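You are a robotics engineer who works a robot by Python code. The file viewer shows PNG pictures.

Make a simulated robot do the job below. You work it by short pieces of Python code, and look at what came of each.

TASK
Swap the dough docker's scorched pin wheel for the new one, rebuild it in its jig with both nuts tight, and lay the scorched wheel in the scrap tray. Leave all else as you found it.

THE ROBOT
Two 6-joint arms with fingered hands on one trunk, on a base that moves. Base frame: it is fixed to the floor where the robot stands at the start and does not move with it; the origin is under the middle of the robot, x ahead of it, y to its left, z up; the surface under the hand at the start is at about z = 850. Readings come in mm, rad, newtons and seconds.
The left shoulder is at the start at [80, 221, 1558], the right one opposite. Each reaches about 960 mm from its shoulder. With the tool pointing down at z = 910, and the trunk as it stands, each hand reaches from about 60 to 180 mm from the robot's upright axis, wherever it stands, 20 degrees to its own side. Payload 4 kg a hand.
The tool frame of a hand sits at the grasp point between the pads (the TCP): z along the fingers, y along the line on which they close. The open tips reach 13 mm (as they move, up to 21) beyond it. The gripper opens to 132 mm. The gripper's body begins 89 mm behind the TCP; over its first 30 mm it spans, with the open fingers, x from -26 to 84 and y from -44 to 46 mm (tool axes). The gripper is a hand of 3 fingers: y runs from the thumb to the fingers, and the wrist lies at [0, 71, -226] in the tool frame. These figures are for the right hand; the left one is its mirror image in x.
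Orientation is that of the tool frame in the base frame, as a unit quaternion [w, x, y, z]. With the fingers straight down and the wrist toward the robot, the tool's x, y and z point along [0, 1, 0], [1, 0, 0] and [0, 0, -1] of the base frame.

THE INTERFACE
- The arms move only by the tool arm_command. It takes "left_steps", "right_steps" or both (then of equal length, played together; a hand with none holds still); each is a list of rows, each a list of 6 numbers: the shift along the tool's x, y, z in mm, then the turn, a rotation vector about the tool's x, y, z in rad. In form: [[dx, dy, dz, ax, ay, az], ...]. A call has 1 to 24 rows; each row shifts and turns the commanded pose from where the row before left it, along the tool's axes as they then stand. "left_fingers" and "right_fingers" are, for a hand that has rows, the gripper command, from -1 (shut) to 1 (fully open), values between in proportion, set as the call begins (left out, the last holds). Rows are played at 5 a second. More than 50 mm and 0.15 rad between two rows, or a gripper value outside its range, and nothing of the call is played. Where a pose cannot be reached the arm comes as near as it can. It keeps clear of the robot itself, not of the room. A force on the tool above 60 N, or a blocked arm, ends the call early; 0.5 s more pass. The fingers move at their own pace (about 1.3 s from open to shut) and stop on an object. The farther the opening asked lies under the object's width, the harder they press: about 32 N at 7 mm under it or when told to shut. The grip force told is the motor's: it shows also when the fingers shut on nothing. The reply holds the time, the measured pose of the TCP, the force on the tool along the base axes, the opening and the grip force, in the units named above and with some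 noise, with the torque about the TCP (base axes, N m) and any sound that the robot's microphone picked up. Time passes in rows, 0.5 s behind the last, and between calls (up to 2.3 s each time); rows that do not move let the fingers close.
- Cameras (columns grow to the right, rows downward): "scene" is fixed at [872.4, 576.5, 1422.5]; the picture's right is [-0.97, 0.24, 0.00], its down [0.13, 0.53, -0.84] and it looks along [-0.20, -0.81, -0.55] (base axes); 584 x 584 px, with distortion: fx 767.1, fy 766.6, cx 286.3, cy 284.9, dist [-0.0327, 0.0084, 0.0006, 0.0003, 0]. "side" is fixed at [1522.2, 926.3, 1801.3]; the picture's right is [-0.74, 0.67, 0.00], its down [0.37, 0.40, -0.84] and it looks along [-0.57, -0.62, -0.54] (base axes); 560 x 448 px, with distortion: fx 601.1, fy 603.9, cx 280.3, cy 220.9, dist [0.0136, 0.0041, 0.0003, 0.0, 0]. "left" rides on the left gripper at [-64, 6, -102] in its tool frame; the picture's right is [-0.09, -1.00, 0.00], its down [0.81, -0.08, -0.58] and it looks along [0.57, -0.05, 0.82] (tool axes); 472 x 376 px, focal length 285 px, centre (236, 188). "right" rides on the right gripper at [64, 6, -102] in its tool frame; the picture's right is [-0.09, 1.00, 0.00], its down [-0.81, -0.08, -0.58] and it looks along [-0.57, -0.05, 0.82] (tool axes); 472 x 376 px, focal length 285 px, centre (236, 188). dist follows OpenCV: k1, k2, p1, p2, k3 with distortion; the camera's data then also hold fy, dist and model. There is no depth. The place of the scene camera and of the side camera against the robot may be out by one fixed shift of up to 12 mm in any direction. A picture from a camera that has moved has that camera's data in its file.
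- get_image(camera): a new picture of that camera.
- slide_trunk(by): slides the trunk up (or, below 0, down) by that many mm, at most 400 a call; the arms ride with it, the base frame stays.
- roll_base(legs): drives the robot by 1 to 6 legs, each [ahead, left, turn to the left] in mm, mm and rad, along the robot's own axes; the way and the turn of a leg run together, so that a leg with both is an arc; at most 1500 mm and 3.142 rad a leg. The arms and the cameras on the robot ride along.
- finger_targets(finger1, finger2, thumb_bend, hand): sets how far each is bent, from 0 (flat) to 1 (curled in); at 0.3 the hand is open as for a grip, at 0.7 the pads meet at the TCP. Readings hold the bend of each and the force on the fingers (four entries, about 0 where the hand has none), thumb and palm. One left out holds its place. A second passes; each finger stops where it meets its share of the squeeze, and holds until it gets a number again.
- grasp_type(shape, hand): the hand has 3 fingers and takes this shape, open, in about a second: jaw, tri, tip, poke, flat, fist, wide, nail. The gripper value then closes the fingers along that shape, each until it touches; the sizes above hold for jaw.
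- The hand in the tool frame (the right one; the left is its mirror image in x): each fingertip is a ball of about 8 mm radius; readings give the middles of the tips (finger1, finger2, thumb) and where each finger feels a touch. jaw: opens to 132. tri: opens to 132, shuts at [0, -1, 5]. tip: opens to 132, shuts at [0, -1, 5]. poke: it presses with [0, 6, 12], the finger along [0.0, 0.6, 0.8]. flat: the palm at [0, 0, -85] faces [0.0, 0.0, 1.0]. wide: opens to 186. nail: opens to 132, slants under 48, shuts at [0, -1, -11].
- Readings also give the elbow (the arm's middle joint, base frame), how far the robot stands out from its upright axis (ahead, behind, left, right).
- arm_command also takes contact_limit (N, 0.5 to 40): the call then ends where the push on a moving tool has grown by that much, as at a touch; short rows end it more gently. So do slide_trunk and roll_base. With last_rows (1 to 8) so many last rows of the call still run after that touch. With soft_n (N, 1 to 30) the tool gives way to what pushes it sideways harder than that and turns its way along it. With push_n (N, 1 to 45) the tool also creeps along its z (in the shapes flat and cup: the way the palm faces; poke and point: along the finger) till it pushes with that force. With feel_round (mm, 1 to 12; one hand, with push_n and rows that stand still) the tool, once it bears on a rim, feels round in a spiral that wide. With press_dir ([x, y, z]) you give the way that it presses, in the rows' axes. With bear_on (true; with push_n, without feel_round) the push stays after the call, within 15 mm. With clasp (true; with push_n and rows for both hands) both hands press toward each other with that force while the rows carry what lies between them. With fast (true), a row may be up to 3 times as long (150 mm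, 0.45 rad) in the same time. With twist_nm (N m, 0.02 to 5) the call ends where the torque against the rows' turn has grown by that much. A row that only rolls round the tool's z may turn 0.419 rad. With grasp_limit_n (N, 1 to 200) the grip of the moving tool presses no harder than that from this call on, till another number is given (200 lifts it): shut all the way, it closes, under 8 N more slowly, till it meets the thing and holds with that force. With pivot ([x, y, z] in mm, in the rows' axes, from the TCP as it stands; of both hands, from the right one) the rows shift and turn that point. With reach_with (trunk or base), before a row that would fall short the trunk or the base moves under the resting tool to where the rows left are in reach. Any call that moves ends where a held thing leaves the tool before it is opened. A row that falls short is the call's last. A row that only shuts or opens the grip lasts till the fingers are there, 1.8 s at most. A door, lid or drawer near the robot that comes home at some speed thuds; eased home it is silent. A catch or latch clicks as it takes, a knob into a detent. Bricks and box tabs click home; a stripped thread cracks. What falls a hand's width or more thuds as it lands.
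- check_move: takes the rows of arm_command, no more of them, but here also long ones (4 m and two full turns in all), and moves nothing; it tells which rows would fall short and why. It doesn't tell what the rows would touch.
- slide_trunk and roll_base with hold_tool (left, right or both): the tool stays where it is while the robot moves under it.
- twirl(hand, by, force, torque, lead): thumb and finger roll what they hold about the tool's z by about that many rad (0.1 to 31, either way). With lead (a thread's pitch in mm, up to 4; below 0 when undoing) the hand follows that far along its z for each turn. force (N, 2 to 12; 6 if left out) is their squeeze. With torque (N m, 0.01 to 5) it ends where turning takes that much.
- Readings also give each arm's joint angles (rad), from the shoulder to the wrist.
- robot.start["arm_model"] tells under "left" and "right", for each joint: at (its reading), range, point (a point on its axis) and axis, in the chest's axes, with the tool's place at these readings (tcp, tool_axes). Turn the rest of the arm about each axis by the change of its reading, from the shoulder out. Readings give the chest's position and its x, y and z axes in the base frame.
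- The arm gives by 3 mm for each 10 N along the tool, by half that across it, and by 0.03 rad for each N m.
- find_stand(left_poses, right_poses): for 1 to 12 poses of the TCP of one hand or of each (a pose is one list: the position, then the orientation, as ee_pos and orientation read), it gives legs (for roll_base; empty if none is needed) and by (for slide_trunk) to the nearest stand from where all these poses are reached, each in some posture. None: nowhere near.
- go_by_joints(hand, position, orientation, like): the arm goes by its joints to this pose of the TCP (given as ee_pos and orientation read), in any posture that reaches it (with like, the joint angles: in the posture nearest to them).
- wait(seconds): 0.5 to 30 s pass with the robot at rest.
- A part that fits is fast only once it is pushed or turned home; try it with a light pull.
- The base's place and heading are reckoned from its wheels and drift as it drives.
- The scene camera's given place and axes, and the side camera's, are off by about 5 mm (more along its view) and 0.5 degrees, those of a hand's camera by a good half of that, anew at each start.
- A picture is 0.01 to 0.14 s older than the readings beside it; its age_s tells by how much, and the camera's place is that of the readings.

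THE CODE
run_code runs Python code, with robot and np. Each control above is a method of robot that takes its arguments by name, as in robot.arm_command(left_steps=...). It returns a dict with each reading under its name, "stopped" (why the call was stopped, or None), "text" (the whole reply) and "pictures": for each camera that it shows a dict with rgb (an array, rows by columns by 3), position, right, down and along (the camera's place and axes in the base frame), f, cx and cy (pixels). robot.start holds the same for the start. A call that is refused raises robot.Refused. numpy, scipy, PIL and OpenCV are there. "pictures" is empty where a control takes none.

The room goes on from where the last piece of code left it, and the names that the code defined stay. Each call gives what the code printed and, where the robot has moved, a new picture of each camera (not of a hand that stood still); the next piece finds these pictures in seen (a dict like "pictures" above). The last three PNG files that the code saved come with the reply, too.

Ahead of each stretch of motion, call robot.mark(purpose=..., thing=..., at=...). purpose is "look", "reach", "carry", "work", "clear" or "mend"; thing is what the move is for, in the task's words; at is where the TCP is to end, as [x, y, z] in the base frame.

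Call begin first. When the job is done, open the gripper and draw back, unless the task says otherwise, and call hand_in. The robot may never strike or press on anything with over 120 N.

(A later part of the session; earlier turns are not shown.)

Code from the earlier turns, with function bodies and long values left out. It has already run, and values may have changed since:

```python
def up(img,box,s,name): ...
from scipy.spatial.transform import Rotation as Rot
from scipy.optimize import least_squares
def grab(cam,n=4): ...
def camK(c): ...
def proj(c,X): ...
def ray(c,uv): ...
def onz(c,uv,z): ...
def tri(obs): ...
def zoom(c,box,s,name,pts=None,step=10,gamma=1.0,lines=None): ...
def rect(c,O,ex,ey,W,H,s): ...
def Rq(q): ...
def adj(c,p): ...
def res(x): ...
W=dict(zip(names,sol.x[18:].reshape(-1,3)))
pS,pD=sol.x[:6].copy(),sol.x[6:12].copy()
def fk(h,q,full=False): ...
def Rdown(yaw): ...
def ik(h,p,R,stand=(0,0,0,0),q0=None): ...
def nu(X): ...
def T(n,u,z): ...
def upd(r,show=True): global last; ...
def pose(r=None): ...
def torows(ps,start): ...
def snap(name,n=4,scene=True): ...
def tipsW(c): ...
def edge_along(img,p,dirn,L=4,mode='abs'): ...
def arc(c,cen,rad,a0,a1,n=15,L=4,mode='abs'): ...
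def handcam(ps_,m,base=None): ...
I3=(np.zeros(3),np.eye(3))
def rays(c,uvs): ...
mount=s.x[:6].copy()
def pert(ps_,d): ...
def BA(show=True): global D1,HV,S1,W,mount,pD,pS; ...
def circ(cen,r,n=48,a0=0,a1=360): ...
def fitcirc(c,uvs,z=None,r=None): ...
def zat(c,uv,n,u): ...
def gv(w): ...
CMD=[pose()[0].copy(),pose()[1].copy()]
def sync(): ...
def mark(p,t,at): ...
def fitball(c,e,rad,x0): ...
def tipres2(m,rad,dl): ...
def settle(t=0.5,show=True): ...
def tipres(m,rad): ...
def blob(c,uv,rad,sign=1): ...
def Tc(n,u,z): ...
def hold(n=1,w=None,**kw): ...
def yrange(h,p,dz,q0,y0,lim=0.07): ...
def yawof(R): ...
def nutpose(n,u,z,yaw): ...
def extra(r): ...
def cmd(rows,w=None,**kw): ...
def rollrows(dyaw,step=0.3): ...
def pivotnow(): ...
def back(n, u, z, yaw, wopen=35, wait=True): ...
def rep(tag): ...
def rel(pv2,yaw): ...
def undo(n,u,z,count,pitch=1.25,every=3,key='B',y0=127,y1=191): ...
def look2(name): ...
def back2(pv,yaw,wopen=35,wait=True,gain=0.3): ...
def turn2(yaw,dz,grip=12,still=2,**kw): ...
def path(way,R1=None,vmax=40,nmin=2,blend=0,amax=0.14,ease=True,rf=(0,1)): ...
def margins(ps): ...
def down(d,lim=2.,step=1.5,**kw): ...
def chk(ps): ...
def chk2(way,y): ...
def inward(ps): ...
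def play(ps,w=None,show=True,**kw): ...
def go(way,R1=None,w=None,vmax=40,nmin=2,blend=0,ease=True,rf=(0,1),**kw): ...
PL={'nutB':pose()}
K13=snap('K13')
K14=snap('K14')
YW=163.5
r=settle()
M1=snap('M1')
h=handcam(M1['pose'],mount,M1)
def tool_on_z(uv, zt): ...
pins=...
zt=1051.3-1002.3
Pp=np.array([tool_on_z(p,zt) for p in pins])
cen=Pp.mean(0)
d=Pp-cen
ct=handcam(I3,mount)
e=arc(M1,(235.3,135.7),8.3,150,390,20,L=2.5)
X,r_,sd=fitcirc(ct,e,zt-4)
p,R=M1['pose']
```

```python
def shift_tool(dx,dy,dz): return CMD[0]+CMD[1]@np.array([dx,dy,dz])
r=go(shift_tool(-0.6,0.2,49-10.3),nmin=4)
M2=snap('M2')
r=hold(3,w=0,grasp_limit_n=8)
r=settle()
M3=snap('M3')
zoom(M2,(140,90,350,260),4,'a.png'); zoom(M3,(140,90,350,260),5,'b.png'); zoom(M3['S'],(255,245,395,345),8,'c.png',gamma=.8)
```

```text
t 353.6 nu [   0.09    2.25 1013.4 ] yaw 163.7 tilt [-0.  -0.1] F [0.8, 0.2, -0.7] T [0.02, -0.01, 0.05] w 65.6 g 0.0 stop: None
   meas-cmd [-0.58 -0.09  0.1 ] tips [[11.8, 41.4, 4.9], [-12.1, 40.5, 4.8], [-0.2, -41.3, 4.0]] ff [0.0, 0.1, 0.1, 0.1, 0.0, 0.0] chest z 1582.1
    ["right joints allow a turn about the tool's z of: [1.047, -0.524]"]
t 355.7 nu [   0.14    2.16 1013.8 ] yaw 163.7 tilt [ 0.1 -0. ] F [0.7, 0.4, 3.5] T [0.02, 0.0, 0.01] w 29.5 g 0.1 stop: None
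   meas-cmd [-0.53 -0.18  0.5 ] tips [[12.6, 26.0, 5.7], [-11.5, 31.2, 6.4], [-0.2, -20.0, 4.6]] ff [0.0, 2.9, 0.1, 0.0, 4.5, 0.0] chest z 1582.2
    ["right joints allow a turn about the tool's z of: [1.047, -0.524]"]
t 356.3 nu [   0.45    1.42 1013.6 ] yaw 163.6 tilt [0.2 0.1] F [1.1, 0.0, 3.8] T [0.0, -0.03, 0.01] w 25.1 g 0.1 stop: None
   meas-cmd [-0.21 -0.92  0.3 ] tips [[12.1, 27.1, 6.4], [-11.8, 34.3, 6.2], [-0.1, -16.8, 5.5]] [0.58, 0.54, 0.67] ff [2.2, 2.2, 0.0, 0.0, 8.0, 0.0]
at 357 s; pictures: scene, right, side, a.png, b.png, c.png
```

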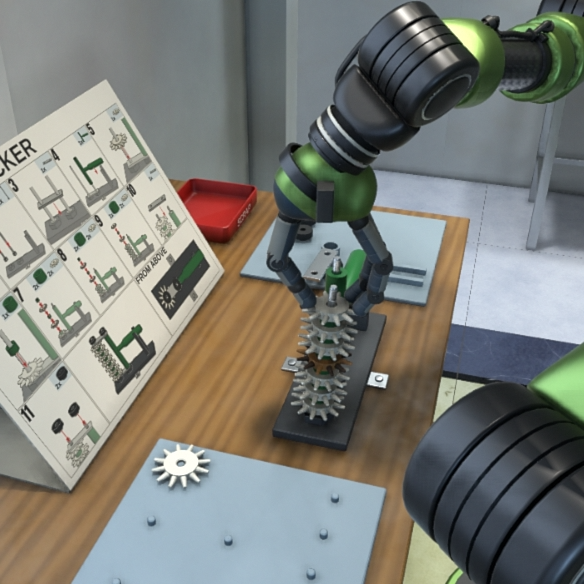

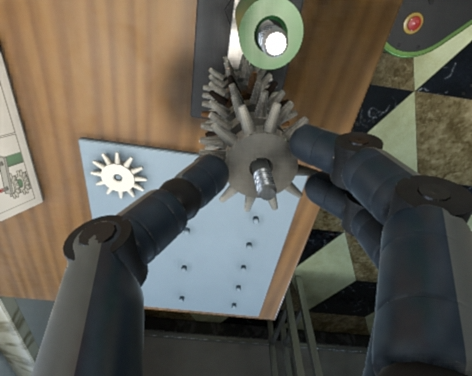

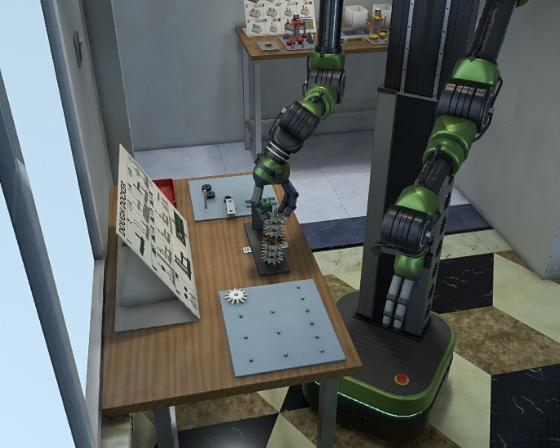

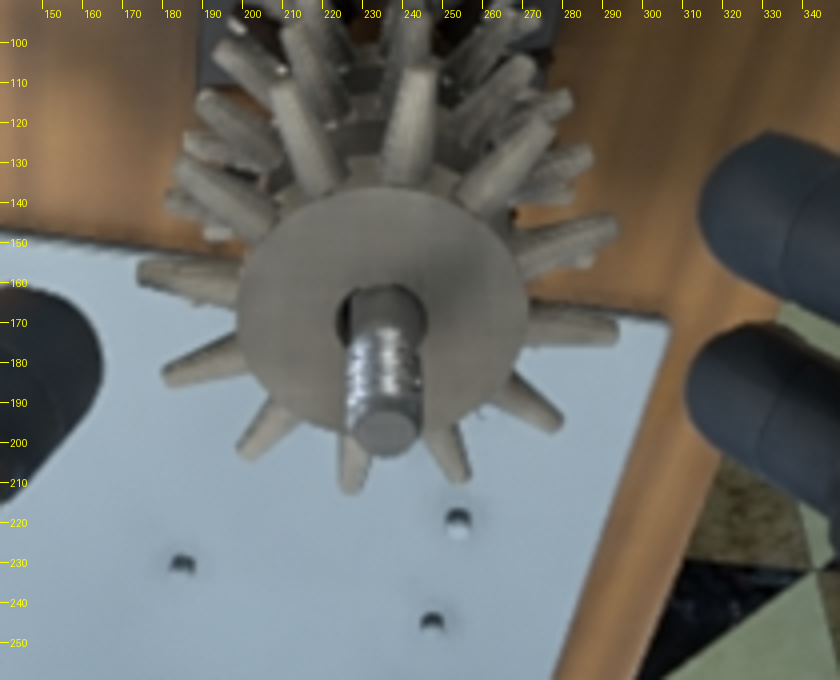

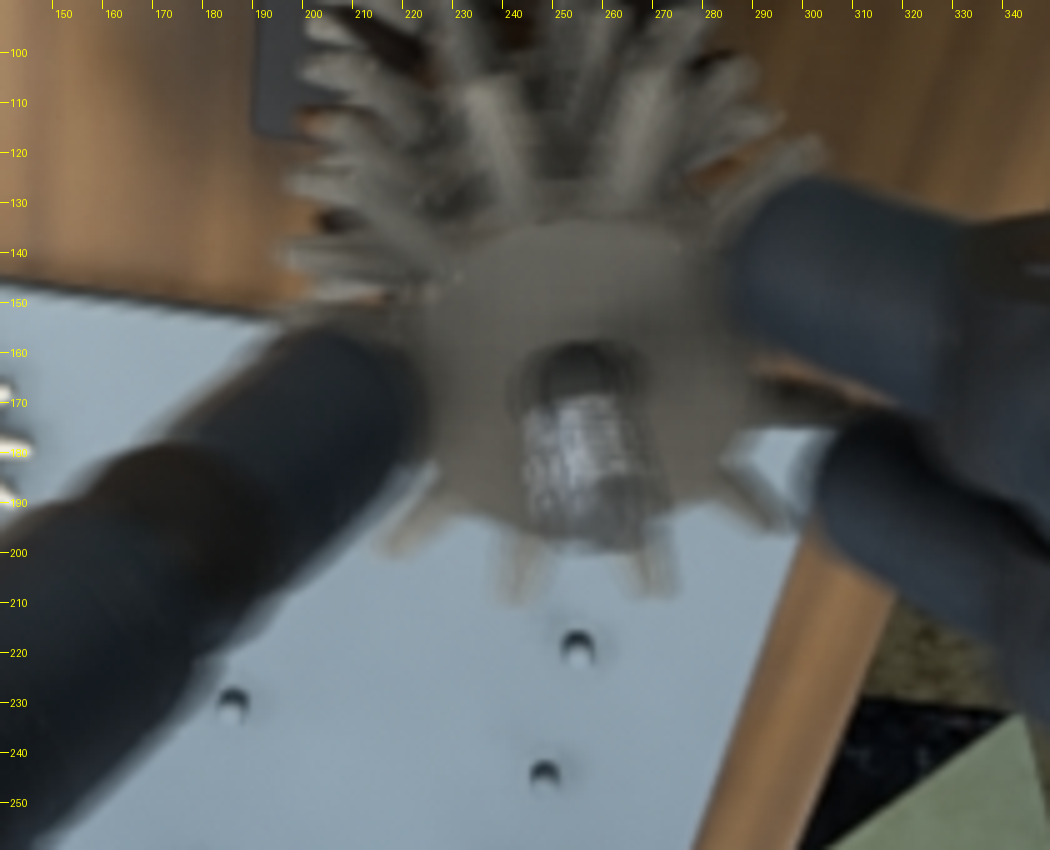

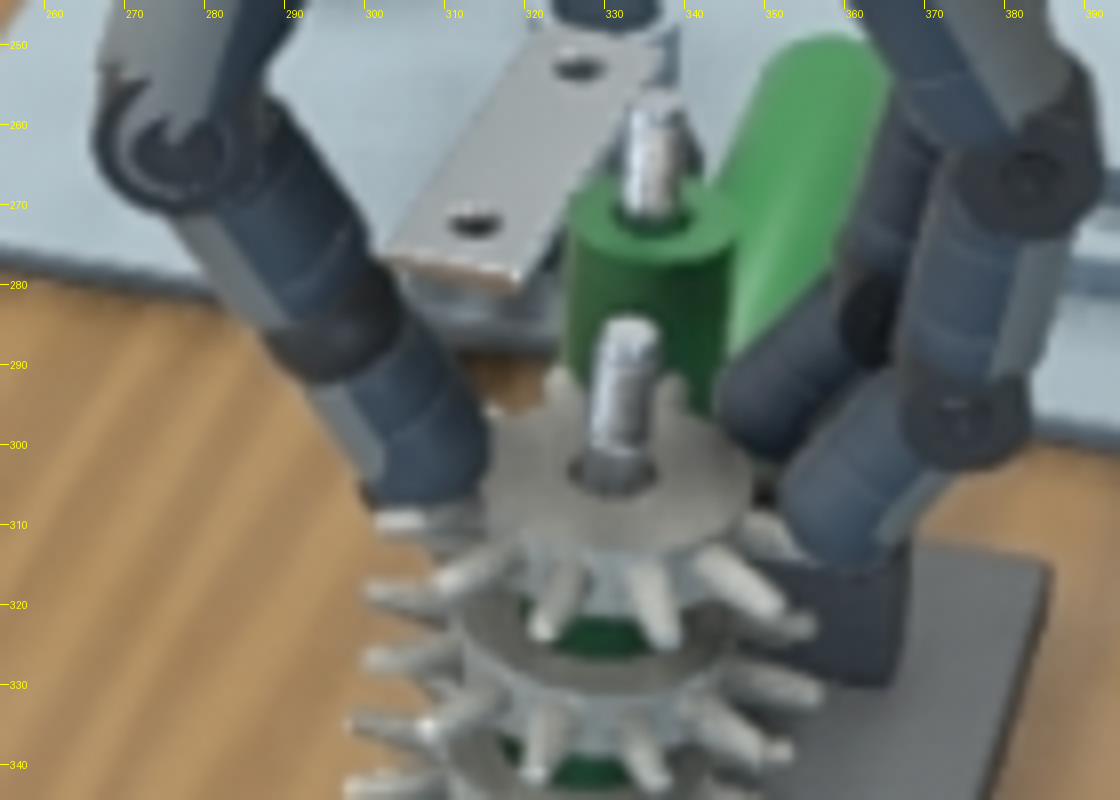

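```python
r=settle()
print(r['text'].split('right_ee_pos')[1][:900])
M4=snap('M4'); Dm=adj(grab('side',4),pD)
zoom(M4,(160,90,360,260),5,'a.png',gamma=.8); zoom(M4['S'],(265,245,395,450),6,'b.png',gamma=.7); zoom(Dm,(240,185,310,280),10,'c.png',gamma=.7)
```

```text
t 357.4 nu [   0.59    1.38 1013.2 ] yaw 163.6 tilt [ 0.1 -0. ] F [1.6, -0.9, 3.5] T [-0.01, -0.02, -0.03] w 27.3 g 7.9 stop: None
   meas-cmd [-0.08 -0.96 -0.1 ] tips [[11.9, 30.8, 6.2], [-12.5, 38.2, 5.1], [0.1, -11.9, 4.9]] [0.56, 0.52, 0.69] ff [7.9, 4.7, 0.1, 0.0, 18.0, 0.1]
: [700.7, 0.9, 1013.2]
right_orientation: [0.0, -0.599, 0.801, -0.001]
right_ft_force: [1.6, -0.9, 3.5]
right_mean force: [1.54, -0.31, 3.51]
right_torque: [-0.01, -0.02, -0.03]
right_width: 27.3
right_finger_force: 7.9
right_shape: jaw
right_bend: [0.56, 0.52, 0.69]
right_finger forces: [7.9, 4.7, 0.1, 0.0, 18.0, 0.1]
right_fingertips: [[11.9, 30.8, 6.2], [-12.5, 38.2, 5.1], [0.1, -11.9, 4.9]]
right_touch: [[12.7, 31.5, 13.9], [-7.7, 39.1, 13.8], [-0.5, -14.0, 12.2]]
right_joint angles: [-0.269, -0.014, 0.0, 1.791, -0.536, -1.318, -2.255]
right_elbow: [344.4, -170.4, 1208.0]
trunk travel left (down, up): [-835.0, 5.0]
robot x, y, heading: [169.6, -2.9, 0.316]
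stands out: [725.0, 290.0, 293.0, 309.0]
chest position: [176.0, -0.5, 1582.1]
chest axes: [[0.9501, 0.312, -0.0027], [-0.312, 0.9501, -0.0001], [0.0025, 0.001, 1.0]]
at 357 s; pictures: scene, side, a.png, b.png, c.png
```

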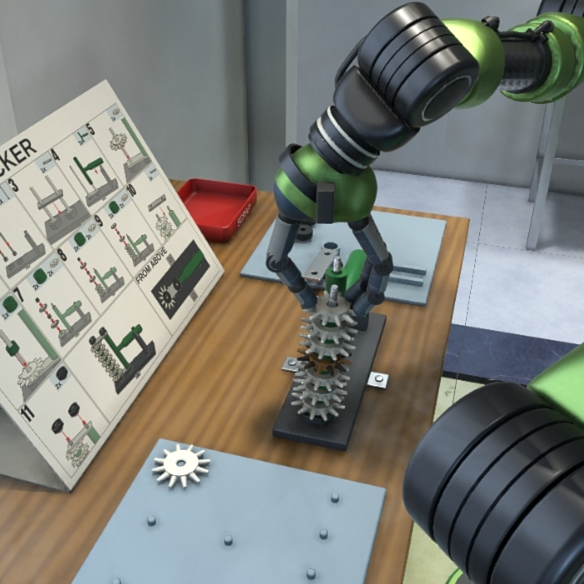

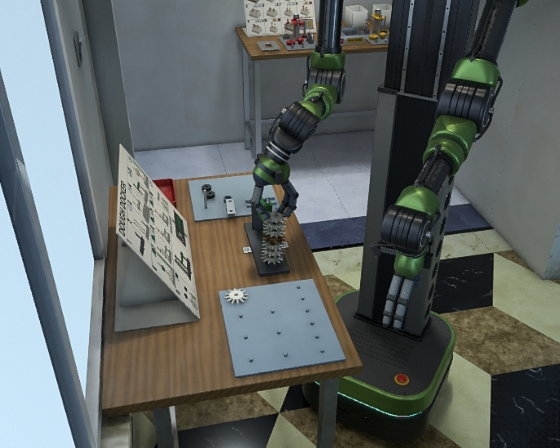

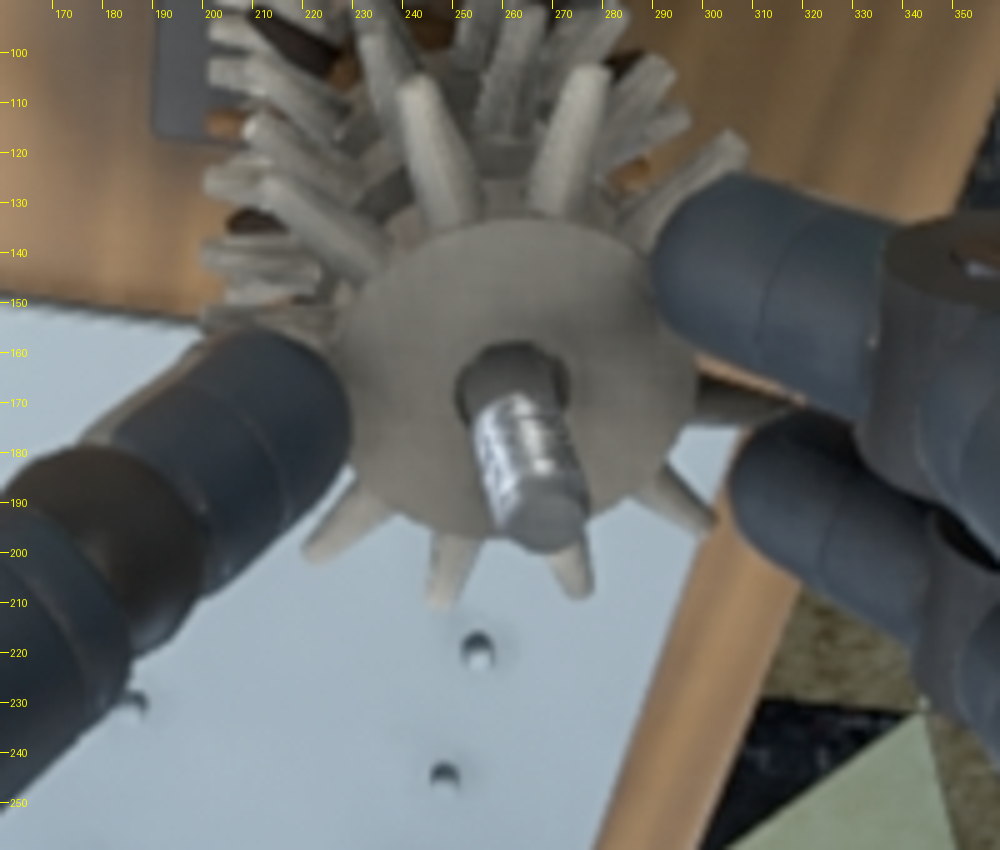

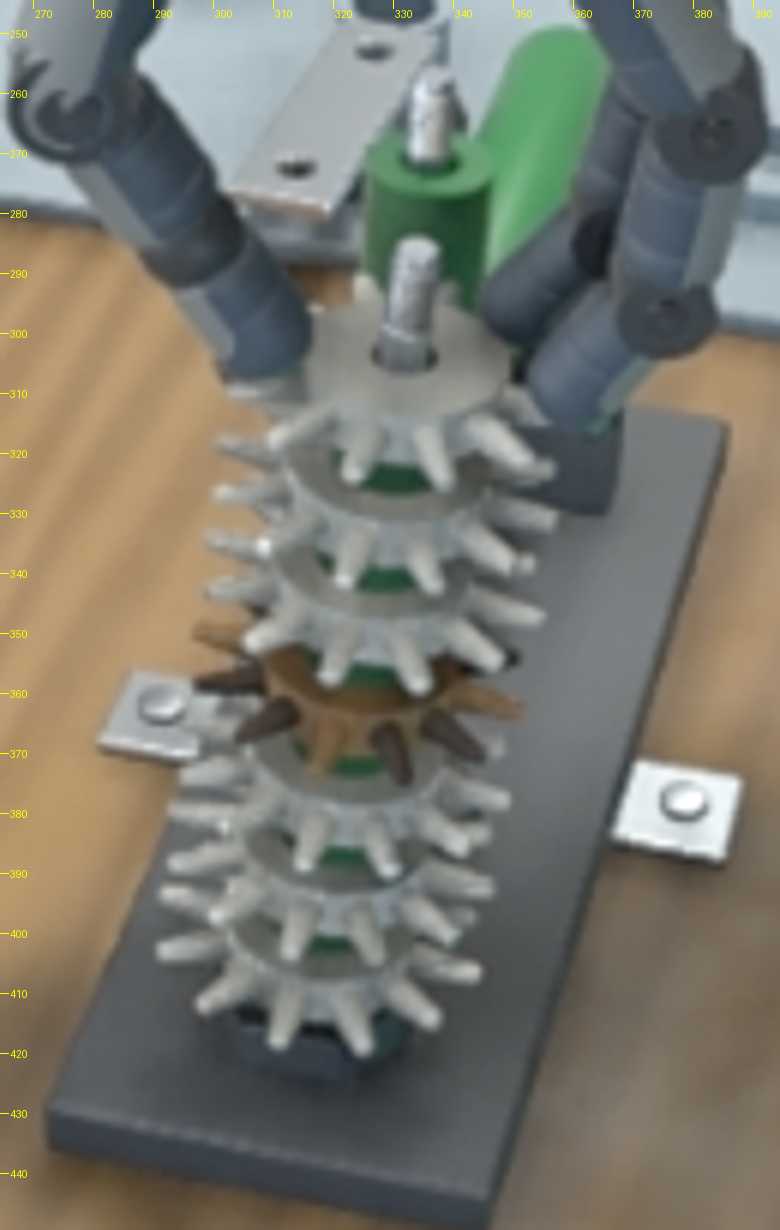

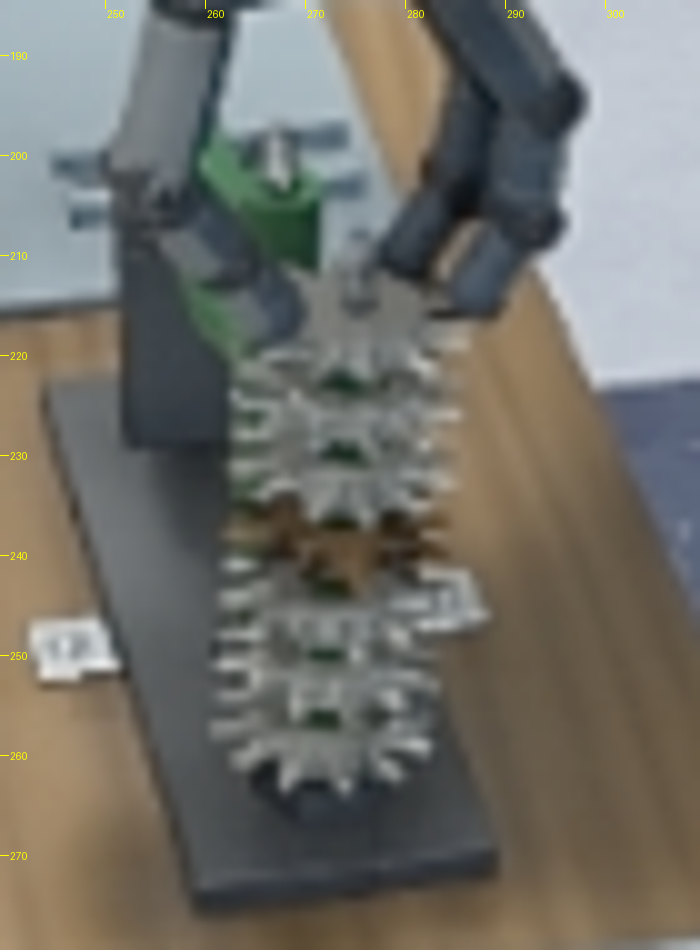

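```python
mark('mend','wheel rod upright',T(11,4,1013))
r=go(shift_tool(-0.8,-11,0),nmin=6)
r=hold(2,w=96)
r=settle()
M5=snap('M5')
zoom(M5,(160,90,360,260),5,'a.png',gamma=.8); zoom(M5['S'],(265,245,395,450),6,'b.png',gamma=.7)
```

```text
t 359.0 nu [  11.36    4.13 1013.3 ] yaw 163.6 tilt [0. 0.] F [-0.7, -0.3, 1.7] T [0.02, 0.05, 0.02] w 27.8 g 8.7 stop: None
   meas-cmd [ 0.18 -1.55  0.  ] tips [[11.9, 30.8, 6.2], [-12.5, 37.8, 6.1], [0.1, -11.9, 4.9]] ff [8.2, 5.0, 0.0, 0.0, 18.3, 0.0] chest z 1582.2
    ["right joints allow a turn about the tool's z of: [1.222, -0.524]"]
t 360.2 nu [  10.74    4.   1012.7 ] yaw 163.6 tilt [ 0.1 -0. ] F [0.1, -0.4, -0.8] T [-0.05, -0.03, 0.01] w 95.5 g 0.0 stop: None
   meas-cmd [-0.44 -1.68 -0.6 ] tips [[12.3, 55.8, 4.3], [-12.6, 56.5, 4.7], [-0.1, -56.8, 3.9]] ff [0.1, 0.0, 0.1, 0.0, 0.0, 0.0] chest z 1582.1
    ["right joints allow a turn about the tool's z of: [1.222, -0.524]"]
t 360.7 nu [  10.77    4.14 1012.7 ] yaw 163.6 tilt [ 0.1 -0. ] F [1.0, 0.5, -0.3] T [0.0, 0.02, 0.02] w 95.5 g 0.0 stop: None
   meas-cmd [-0.4  -1.54 -0.6 ] tips [[12.3, 55.8, 4.3], [-12.6, 56.5, 4.7], [-0.1, -56.8, 3.9]] [0.41, 0.41, 0.41] ff [0.0, 0.1, 0.0, 0.1, 0.0, 0.1]
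at 361 s; pictures: scene, right, side, a.png, b.png
```

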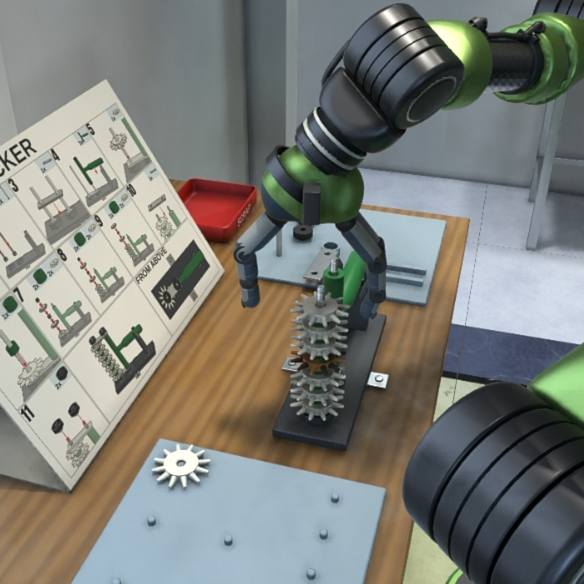

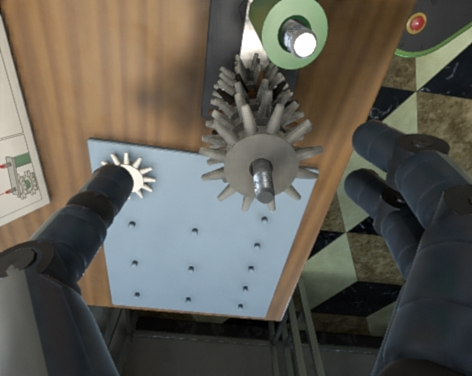

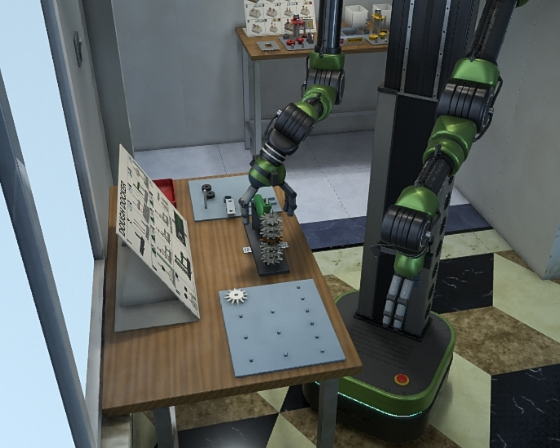

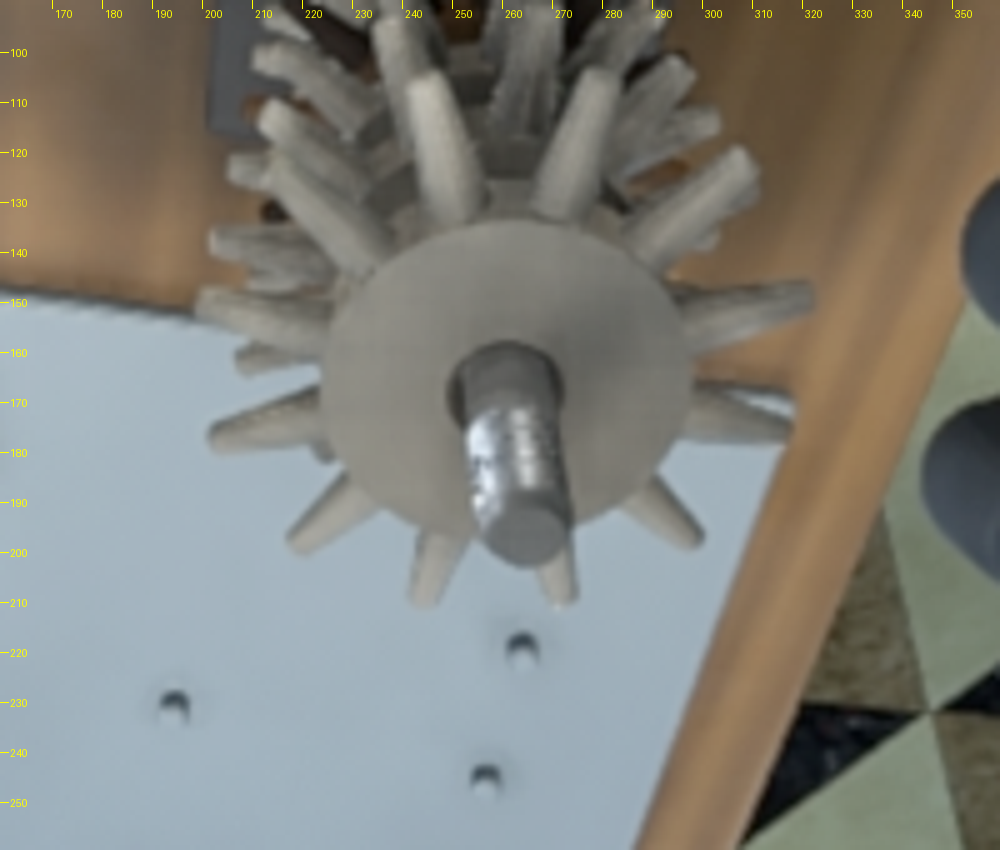

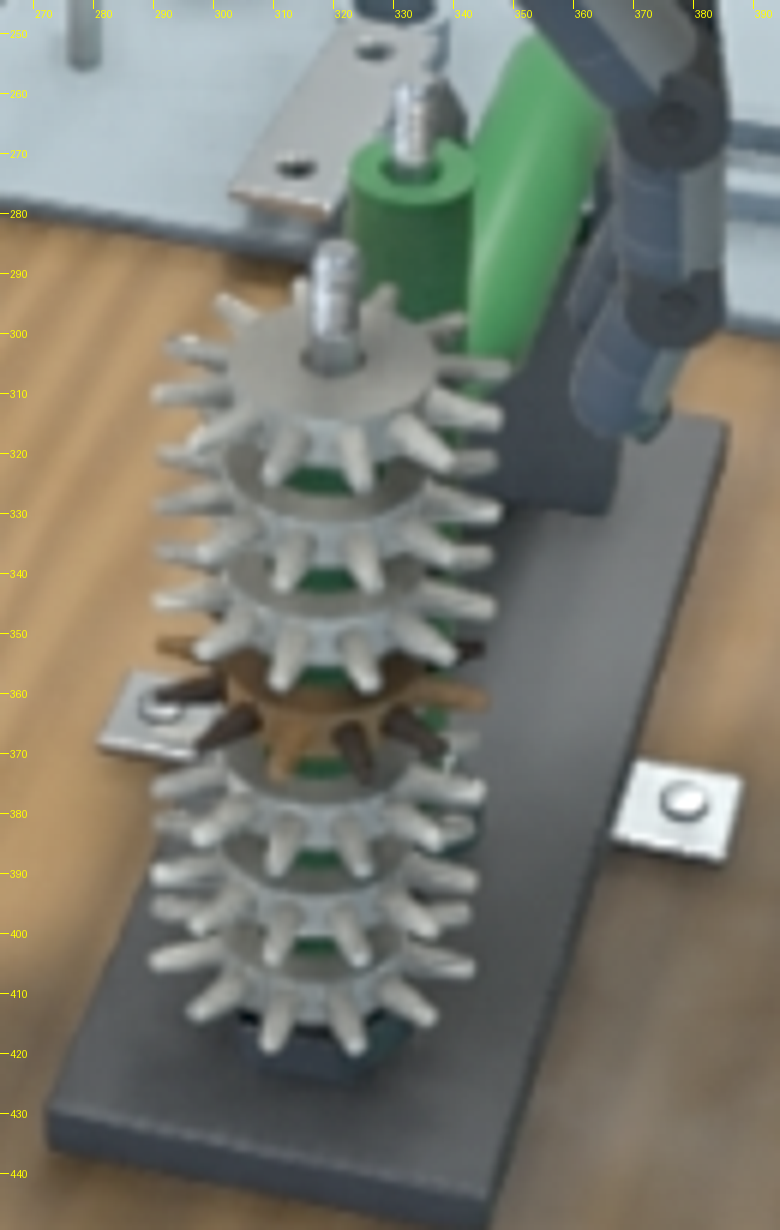

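```python
def fitwheel(uvs,order_sign,z0,rad=None):
    # pin-tip pixels in order -> centre, phase, radius in the tool frame (level wheel)
    uvs=np.array(uvs); k=np.arange(len(uvs))
    P0=np.array([tool_on_z(p,z0) for p in uvs]); c0_=P0.mean(0); a0=np.arctan2(*(P0[0]-c0_)[[1,0]])
    def f(x):
        a=x[3]+order_sign*k*np.pi/6; r_=x[4] if rad is None else rad
        X=x[:3]+r_*np.c_[np.cos(a),np.sin(a),0*a]
        return np.r_[(proj(ct,X)-uvs).ravel(),0 if rad is None else x[4]-rad]
    s=least_squares(f,np.r_[c0_,a0,28.4]); return s.x[:3],np.degrees(s.x[3])%30,s.x[4],s.fun.std()
pins2=[(244.3,106),(209.7,109),(183,129.7),(173.3,157),(179.8,183),(199.5,203.3),(226.7,212.5),(254.7,209),(279.7,195.3),(293.7,172),(293.3,145.7),(276.5,120.5)]
pins5=[(278.7,102.7),(243.5,104.3),(213,122.5),(198.5,149.3),(200.7,177),(218,199.3),(243.7,210.7),(272.3,210),(299.3,198),(318.7,175),(322,148.7),(308.3,120)]
for rad in (27,28.4,29):
    print(rad,[ (fitwheel(p,-1,z,rad)[0].round(1),round(fitwheel(p,-1,z,rad)[1],1)) for p,z in ((pins,49),(pins2,11),(pins5,11))])
print([c['pose'][0][2] for c in (M1,M2,M5)])
for c in (M2,M5): zoom(c['S'],(235,260,395,345),8,'a.png' if c is M2 else 'b.png',gamma=.8,pts=proj(c['S'],np.vstack([tipsW(c),circ(T(1,1.8,1002.3),28.4,13,-1.5,358.5),T(1,1.8,1006.3),T(1,1.8,1027.3)])))
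```

```text
27 [(array([ 2.7, -1.1, 41.7]), np.float64(13.4)), (array([ 3.6, -1.2,  5.8]), np.float64(13.7)), (array([4.7, 9.7, 4. ]), np.float64(18.8))]
28.4 [(array([-0.7, -1.4, 49.2]), np.float64(13.4)), (array([ 0.3, -1.6, 11.5]), np.float64(13.7)), (array([ 1.4, 10. ,  9.6]), np.float64(18.8))]
29 [(array([-2.1, -1.6, 52.4]), np.float64(13.4)), (array([-1.1, -1.7, 13.9]), np.float64(13.7)), (array([ 0.1, 10.1, 11.9]), np.float64(18.8))]
[np.float64(1051.3), np.float64(1013.4), np.float64(1012.7)]
at 361 s; pictures: a.png, b.png
```

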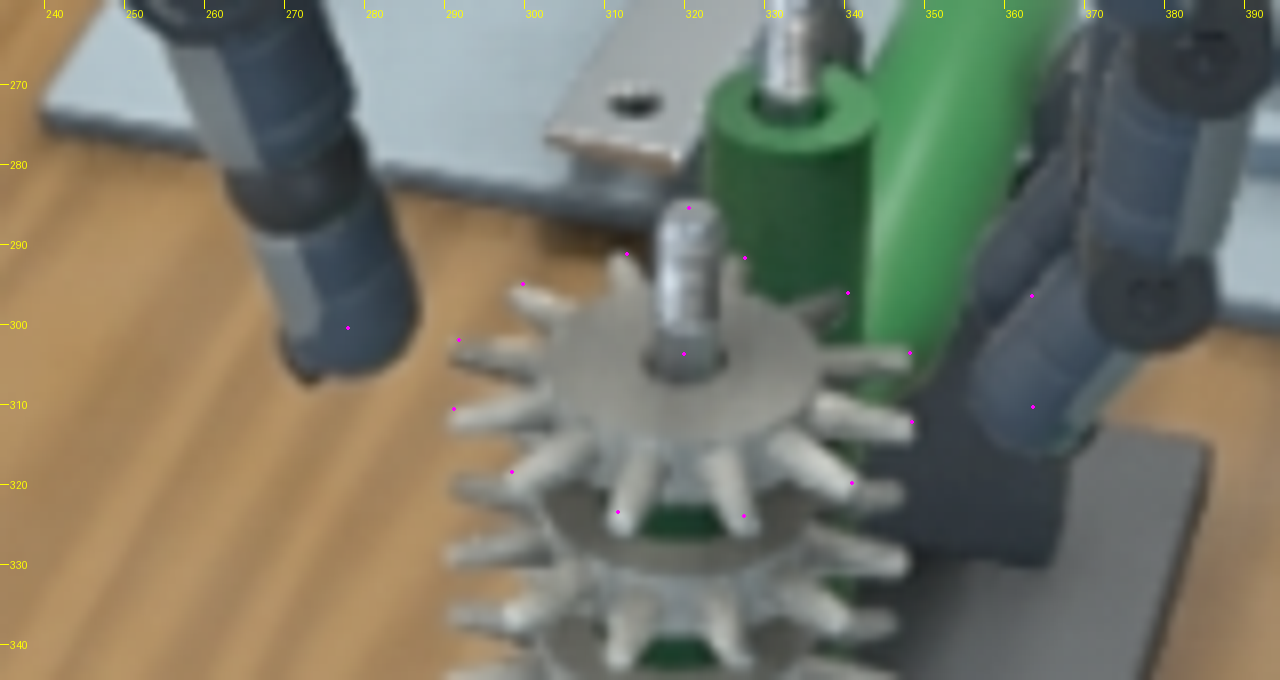

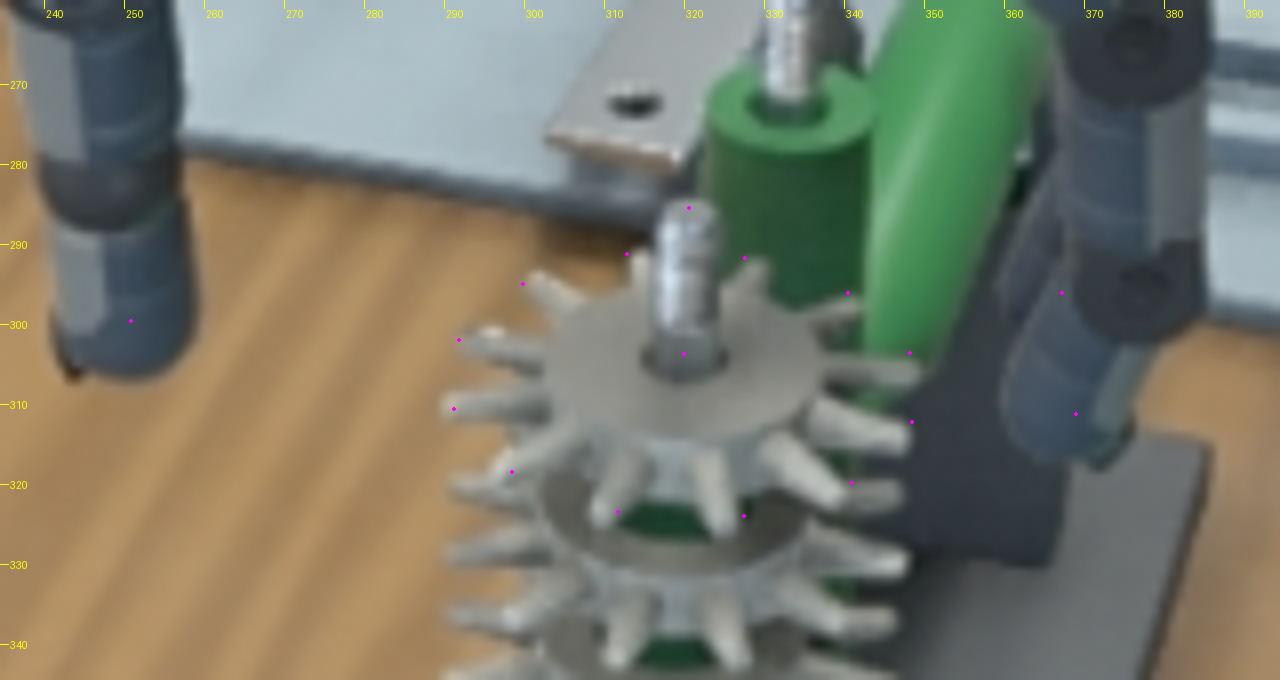

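```python
RW=29.1
c5,ph,_,_=fitwheel(pins5,-1,11,RW); print(c5,ph)
# wanted in the tool frame: centre (0,-1.3,10.3), phase 15
mark('reach','top pin wheel',T(1,2,1009))
Rn=CMD[1]@Rot.from_rotvec([0,0,np.radians(ph-15)]).as_matrix()
pn=CMD[0]+CMD[1]@c5-Rn@np.array([0,-1.3,10.3]); print(nu(pn),yawof(Rn))
r=go(pn,Rn,w=72,nmin=4)
M6=snap('M6')
zoom(M6,(160,90,360,260),5,'a.png',gamma=.8)
```

```text
[-0.18 10.12 12.35] 18.81895300404197
[   0.01    3.28 1011.25] 159.68104699595804
t 362.2 nu [   0.18    1.49 1010.2 ] yaw 160.0 tilt [ 0.  -0.3] F [-0.3, -0.4, -0.7] T [-0.02, 0.01, 0.02] w 68.7 g 0.1 stop: None
   meas-cmd [ 0.17 -1.79 -1.05] tips [[11.7, 43.7, 4.6], [-11.5, 43.2, 4.6], [0.2, -43.3, 3.7]] ff [0.1, 0.0, 0.1, 0.1, 0.0, 0.0] chest z 1582.1
    ["right joints allow a turn about the tool's z of: [1.047, -0.698]"]
at 362 s; pictures: scene, right, side, a.png
```

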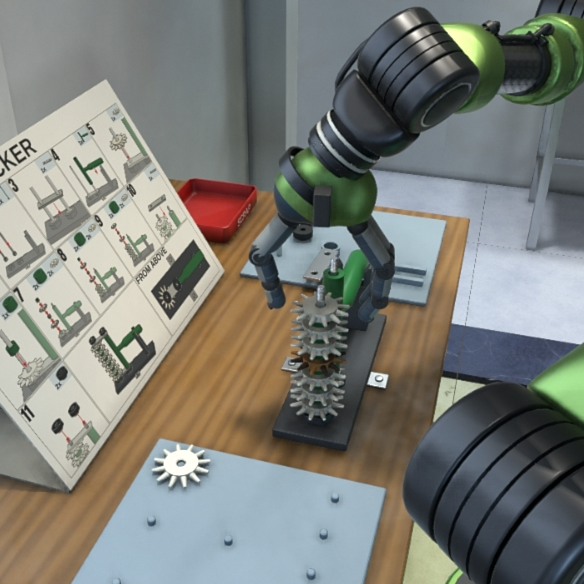

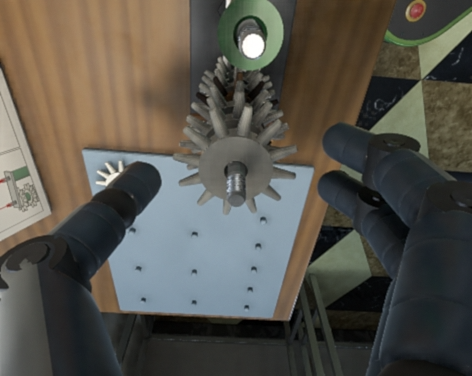

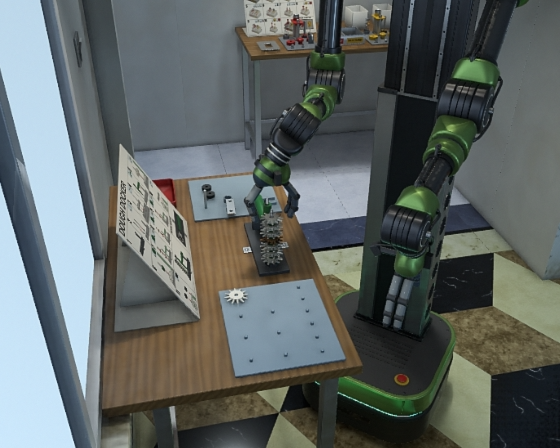

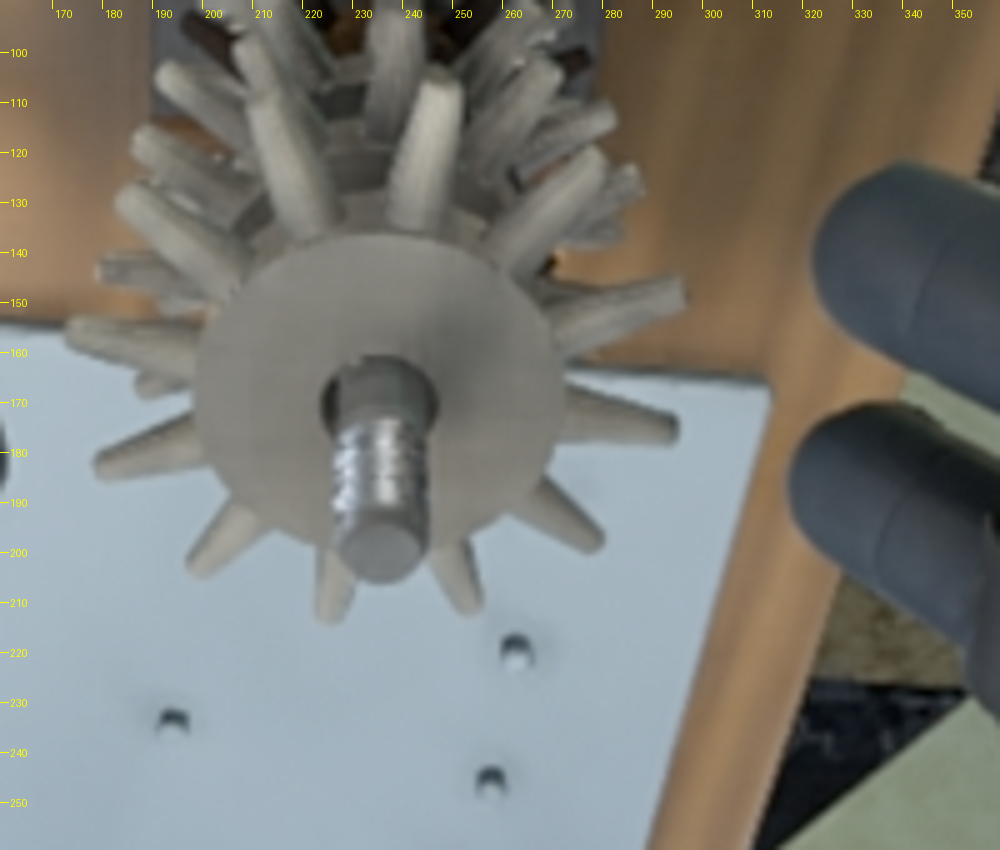

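```python
r=go(shift_tool(0,0,1.0),nmin=1,w=58)
r=hold(4,w=43,grasp_limit_n=6)
r=settle(); print(r.get('right_touch'),r['right_mean force'])
M7=snap('M7')
zoom(M7,(140,90,340,260),5,'a.png',gamma=.8); zoom(M7['S'],(255,260,395,345),8,'b.png',gamma=.8)
```

```text
t 363.3 nu [  -0.98    2.09 1009.4 ] yaw 160.0 tilt [-0.  -0.1] F [-0.2, -0.5, 0.0] T [-0.04, 0.0, 0.0] w 58.2 g 0.0 stop: None
   meas-cmd [-0.99 -1.18 -0.85] tips [[11.9, 37.2, 4.9], [-12.4, 36.9, 5.2], [0.6, -38.3, 4.1]] ff [0.0, 0.1, 0.0, 0.0, 0.0, 0.0] chest z 1582.1
    ["right joints allow a turn about the tool's z of: [1.047, -0.698]"]
t 365.1 nu [  -0.32    2.36 1010.7 ] yaw 160.0 tilt [-0.  -0.1] F [0.2, -0.5, 3.0] T [-0.02, -0.04, -0.03] w 41.1 g 1.5 stop: None
   meas-cmd [-0.33 -0.92  0.45] tips [[11.4, 29.6, 5.3], [-11.8, 29.1, 4.9], [0.5, -28.0, 4.2]] ff [0.6, 1.0, 0.0, 0.1, 2.4, 0.0] chest z 1582.2
    ["right joints allow a turn about the tool's z of: [1.047, -0.698]"]
t 365.6 nu [  -0.23    2.41 1011.  ] yaw 160.0 tilt [ 0.1 -0. ] F [0.2, 0.1, 2.4] T [0.0, -0.02, -0.02] w 40.0 g 1.0 stop: None
   meas-cmd [-0.25 -0.87  0.75] tips [[11.6, 28.0, 5.5], [-11.8, 29.1, 4.9], [0.6, -29.2, 4.1]] [0.58, 0.58, 0.58] ff [0.8, 0.6, 0.1, 0.1, 2.4, 0.1]
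[[8.1, 23.0, 8.5], [-8.3, 23.1, 7.8], [0.0, -26.4, 11.2]] [-0.7, -0.17, 3.06]
at 366 s; pictures: scene, right, side, a.png, b.png
```

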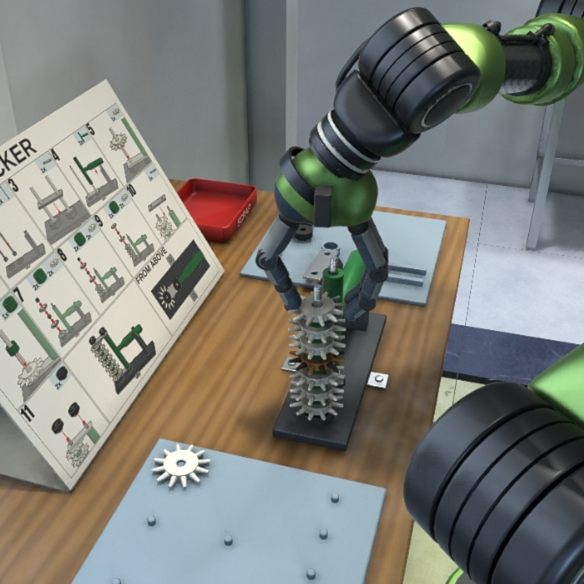

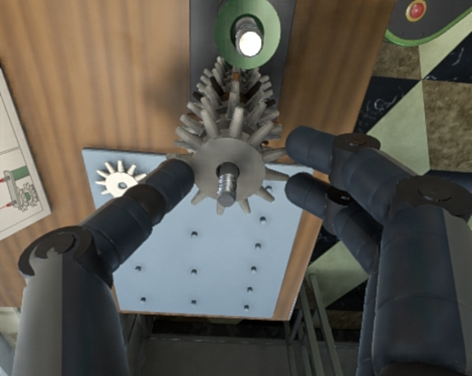

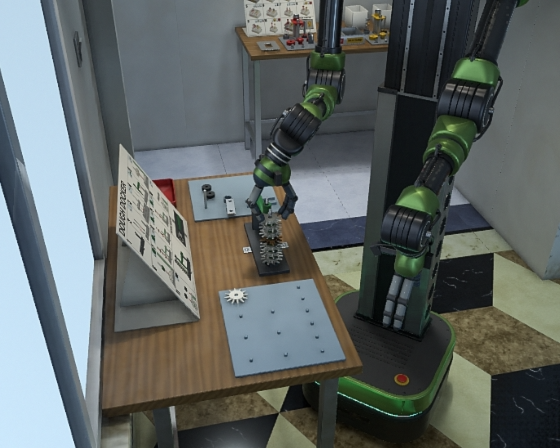

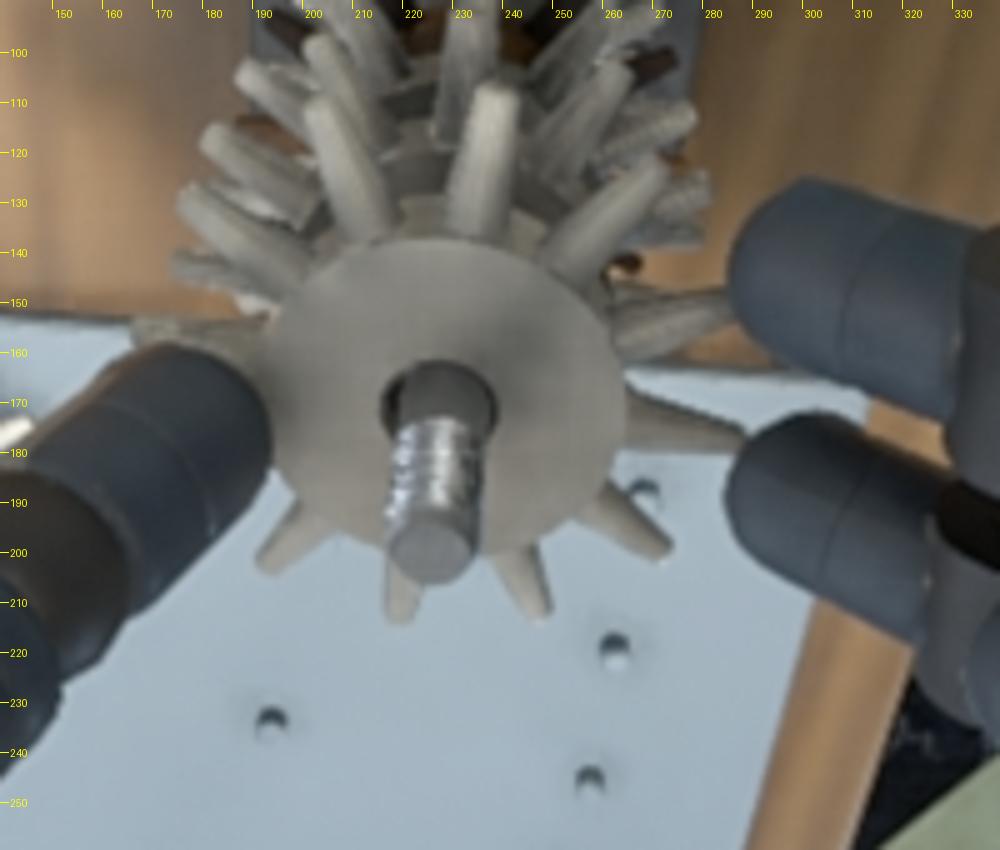

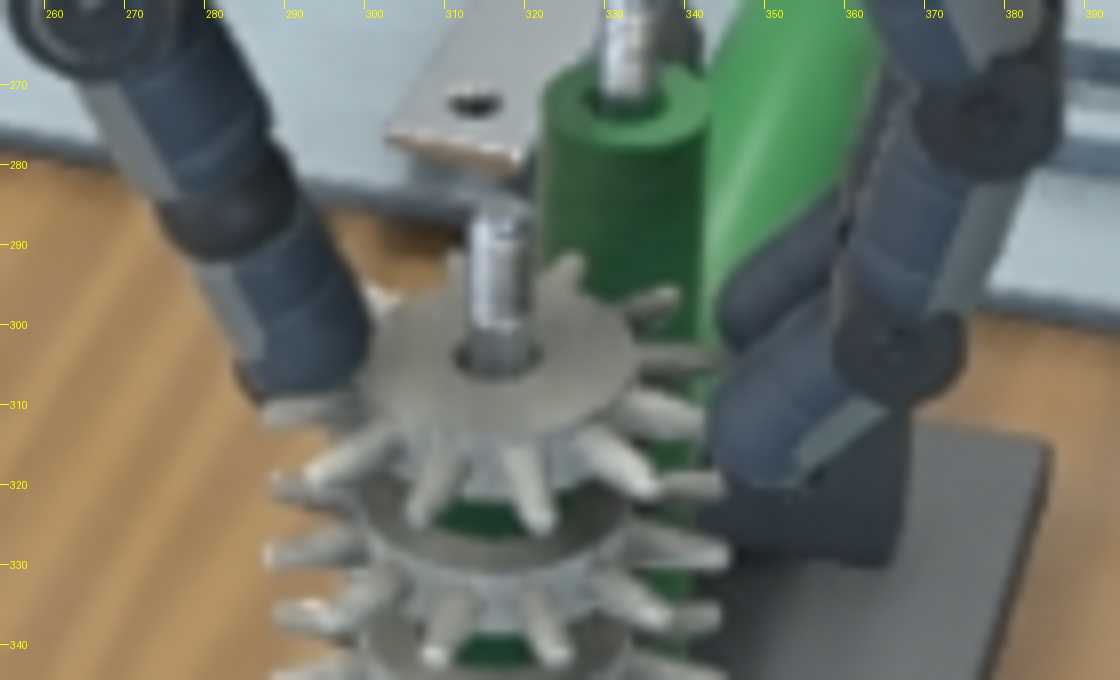

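```python
mark('mend','top pin wheel',T(3,2,1008.5))
r=hold(1,w=68)
Rn=Rdown(174.7)
wc=CMD[0]+CMD[1]@np.array([0,-1.4,0])
r=go(wc-1.85*Rn[:,1]-[0,0,1.5],Rn,nmin=3)
r=settle()
M8=snap('M8')
zoom(M8,(140,90,340,260),5,'a.png',gamma=.8); zoom(M8['S'],(255,260,395,345),8,'b.png',gamma=.8)
```

```text
t 366.6 nu [  -0.33    2.58 1010.2 ] yaw 160.0 tilt [-0.  -0.1] F [0.4, -0.5, 0.4] T [0.0, 0.02, 0.06] w 67.1 g 0.0 stop: None
   meas-cmd [-0.35 -0.7  -0.05] tips [[11.8, 42.4, 5.8], [-11.4, 40.7, 5.1], [0.2, -41.8, 4.1]] ff [0.0, 0.0, 0.1, 0.0, 0.0, 0.0] chest z 1582.1
    ["right joints allow a turn about the tool's z of: [1.047, -0.698]"]
t 367.8 nu [   2.03    4.29 1007.5 ] yaw 174.9 tilt [-0.4 -0. ] F [0.0, 0.4, -0.3] T [0.0, 0.01, 0.0] w 67.5 g 0.0 stop: None
   meas-cmd [-1.05  0.   -1.25] tips [[11.8, 42.4, 5.8], [-11.9, 41.9, 5.0], [-0.1, -43.2, 3.9]] ff [0.0, 0.1, 0.1, 0.1, 0.0, 0.0] chest z 1582.1
    ["right joints allow a turn about the tool's z of: [1.396, -0.349]"]
t 368.3 nu [   2.08    4.2  1007.5 ] yaw 174.8 tilt [-0.4 -0. ] F [0.7, 0.4, 0.0] T [0.03, -0.01, 0.01] w 67.5 g 0.0 stop: None
   meas-cmd [-1.   -0.08 -1.25] tips [[11.8, 42.4, 5.8], [-11.9, 41.9, 5.0], [-0.1, -43.2, 3.9]] [0.5, 0.5, 0.5] ff [0.1, 0.0, 0.0, 0.1, 0.1, 0.0]
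at 368 s; pictures: scene, right, side, a.png, b.png
```

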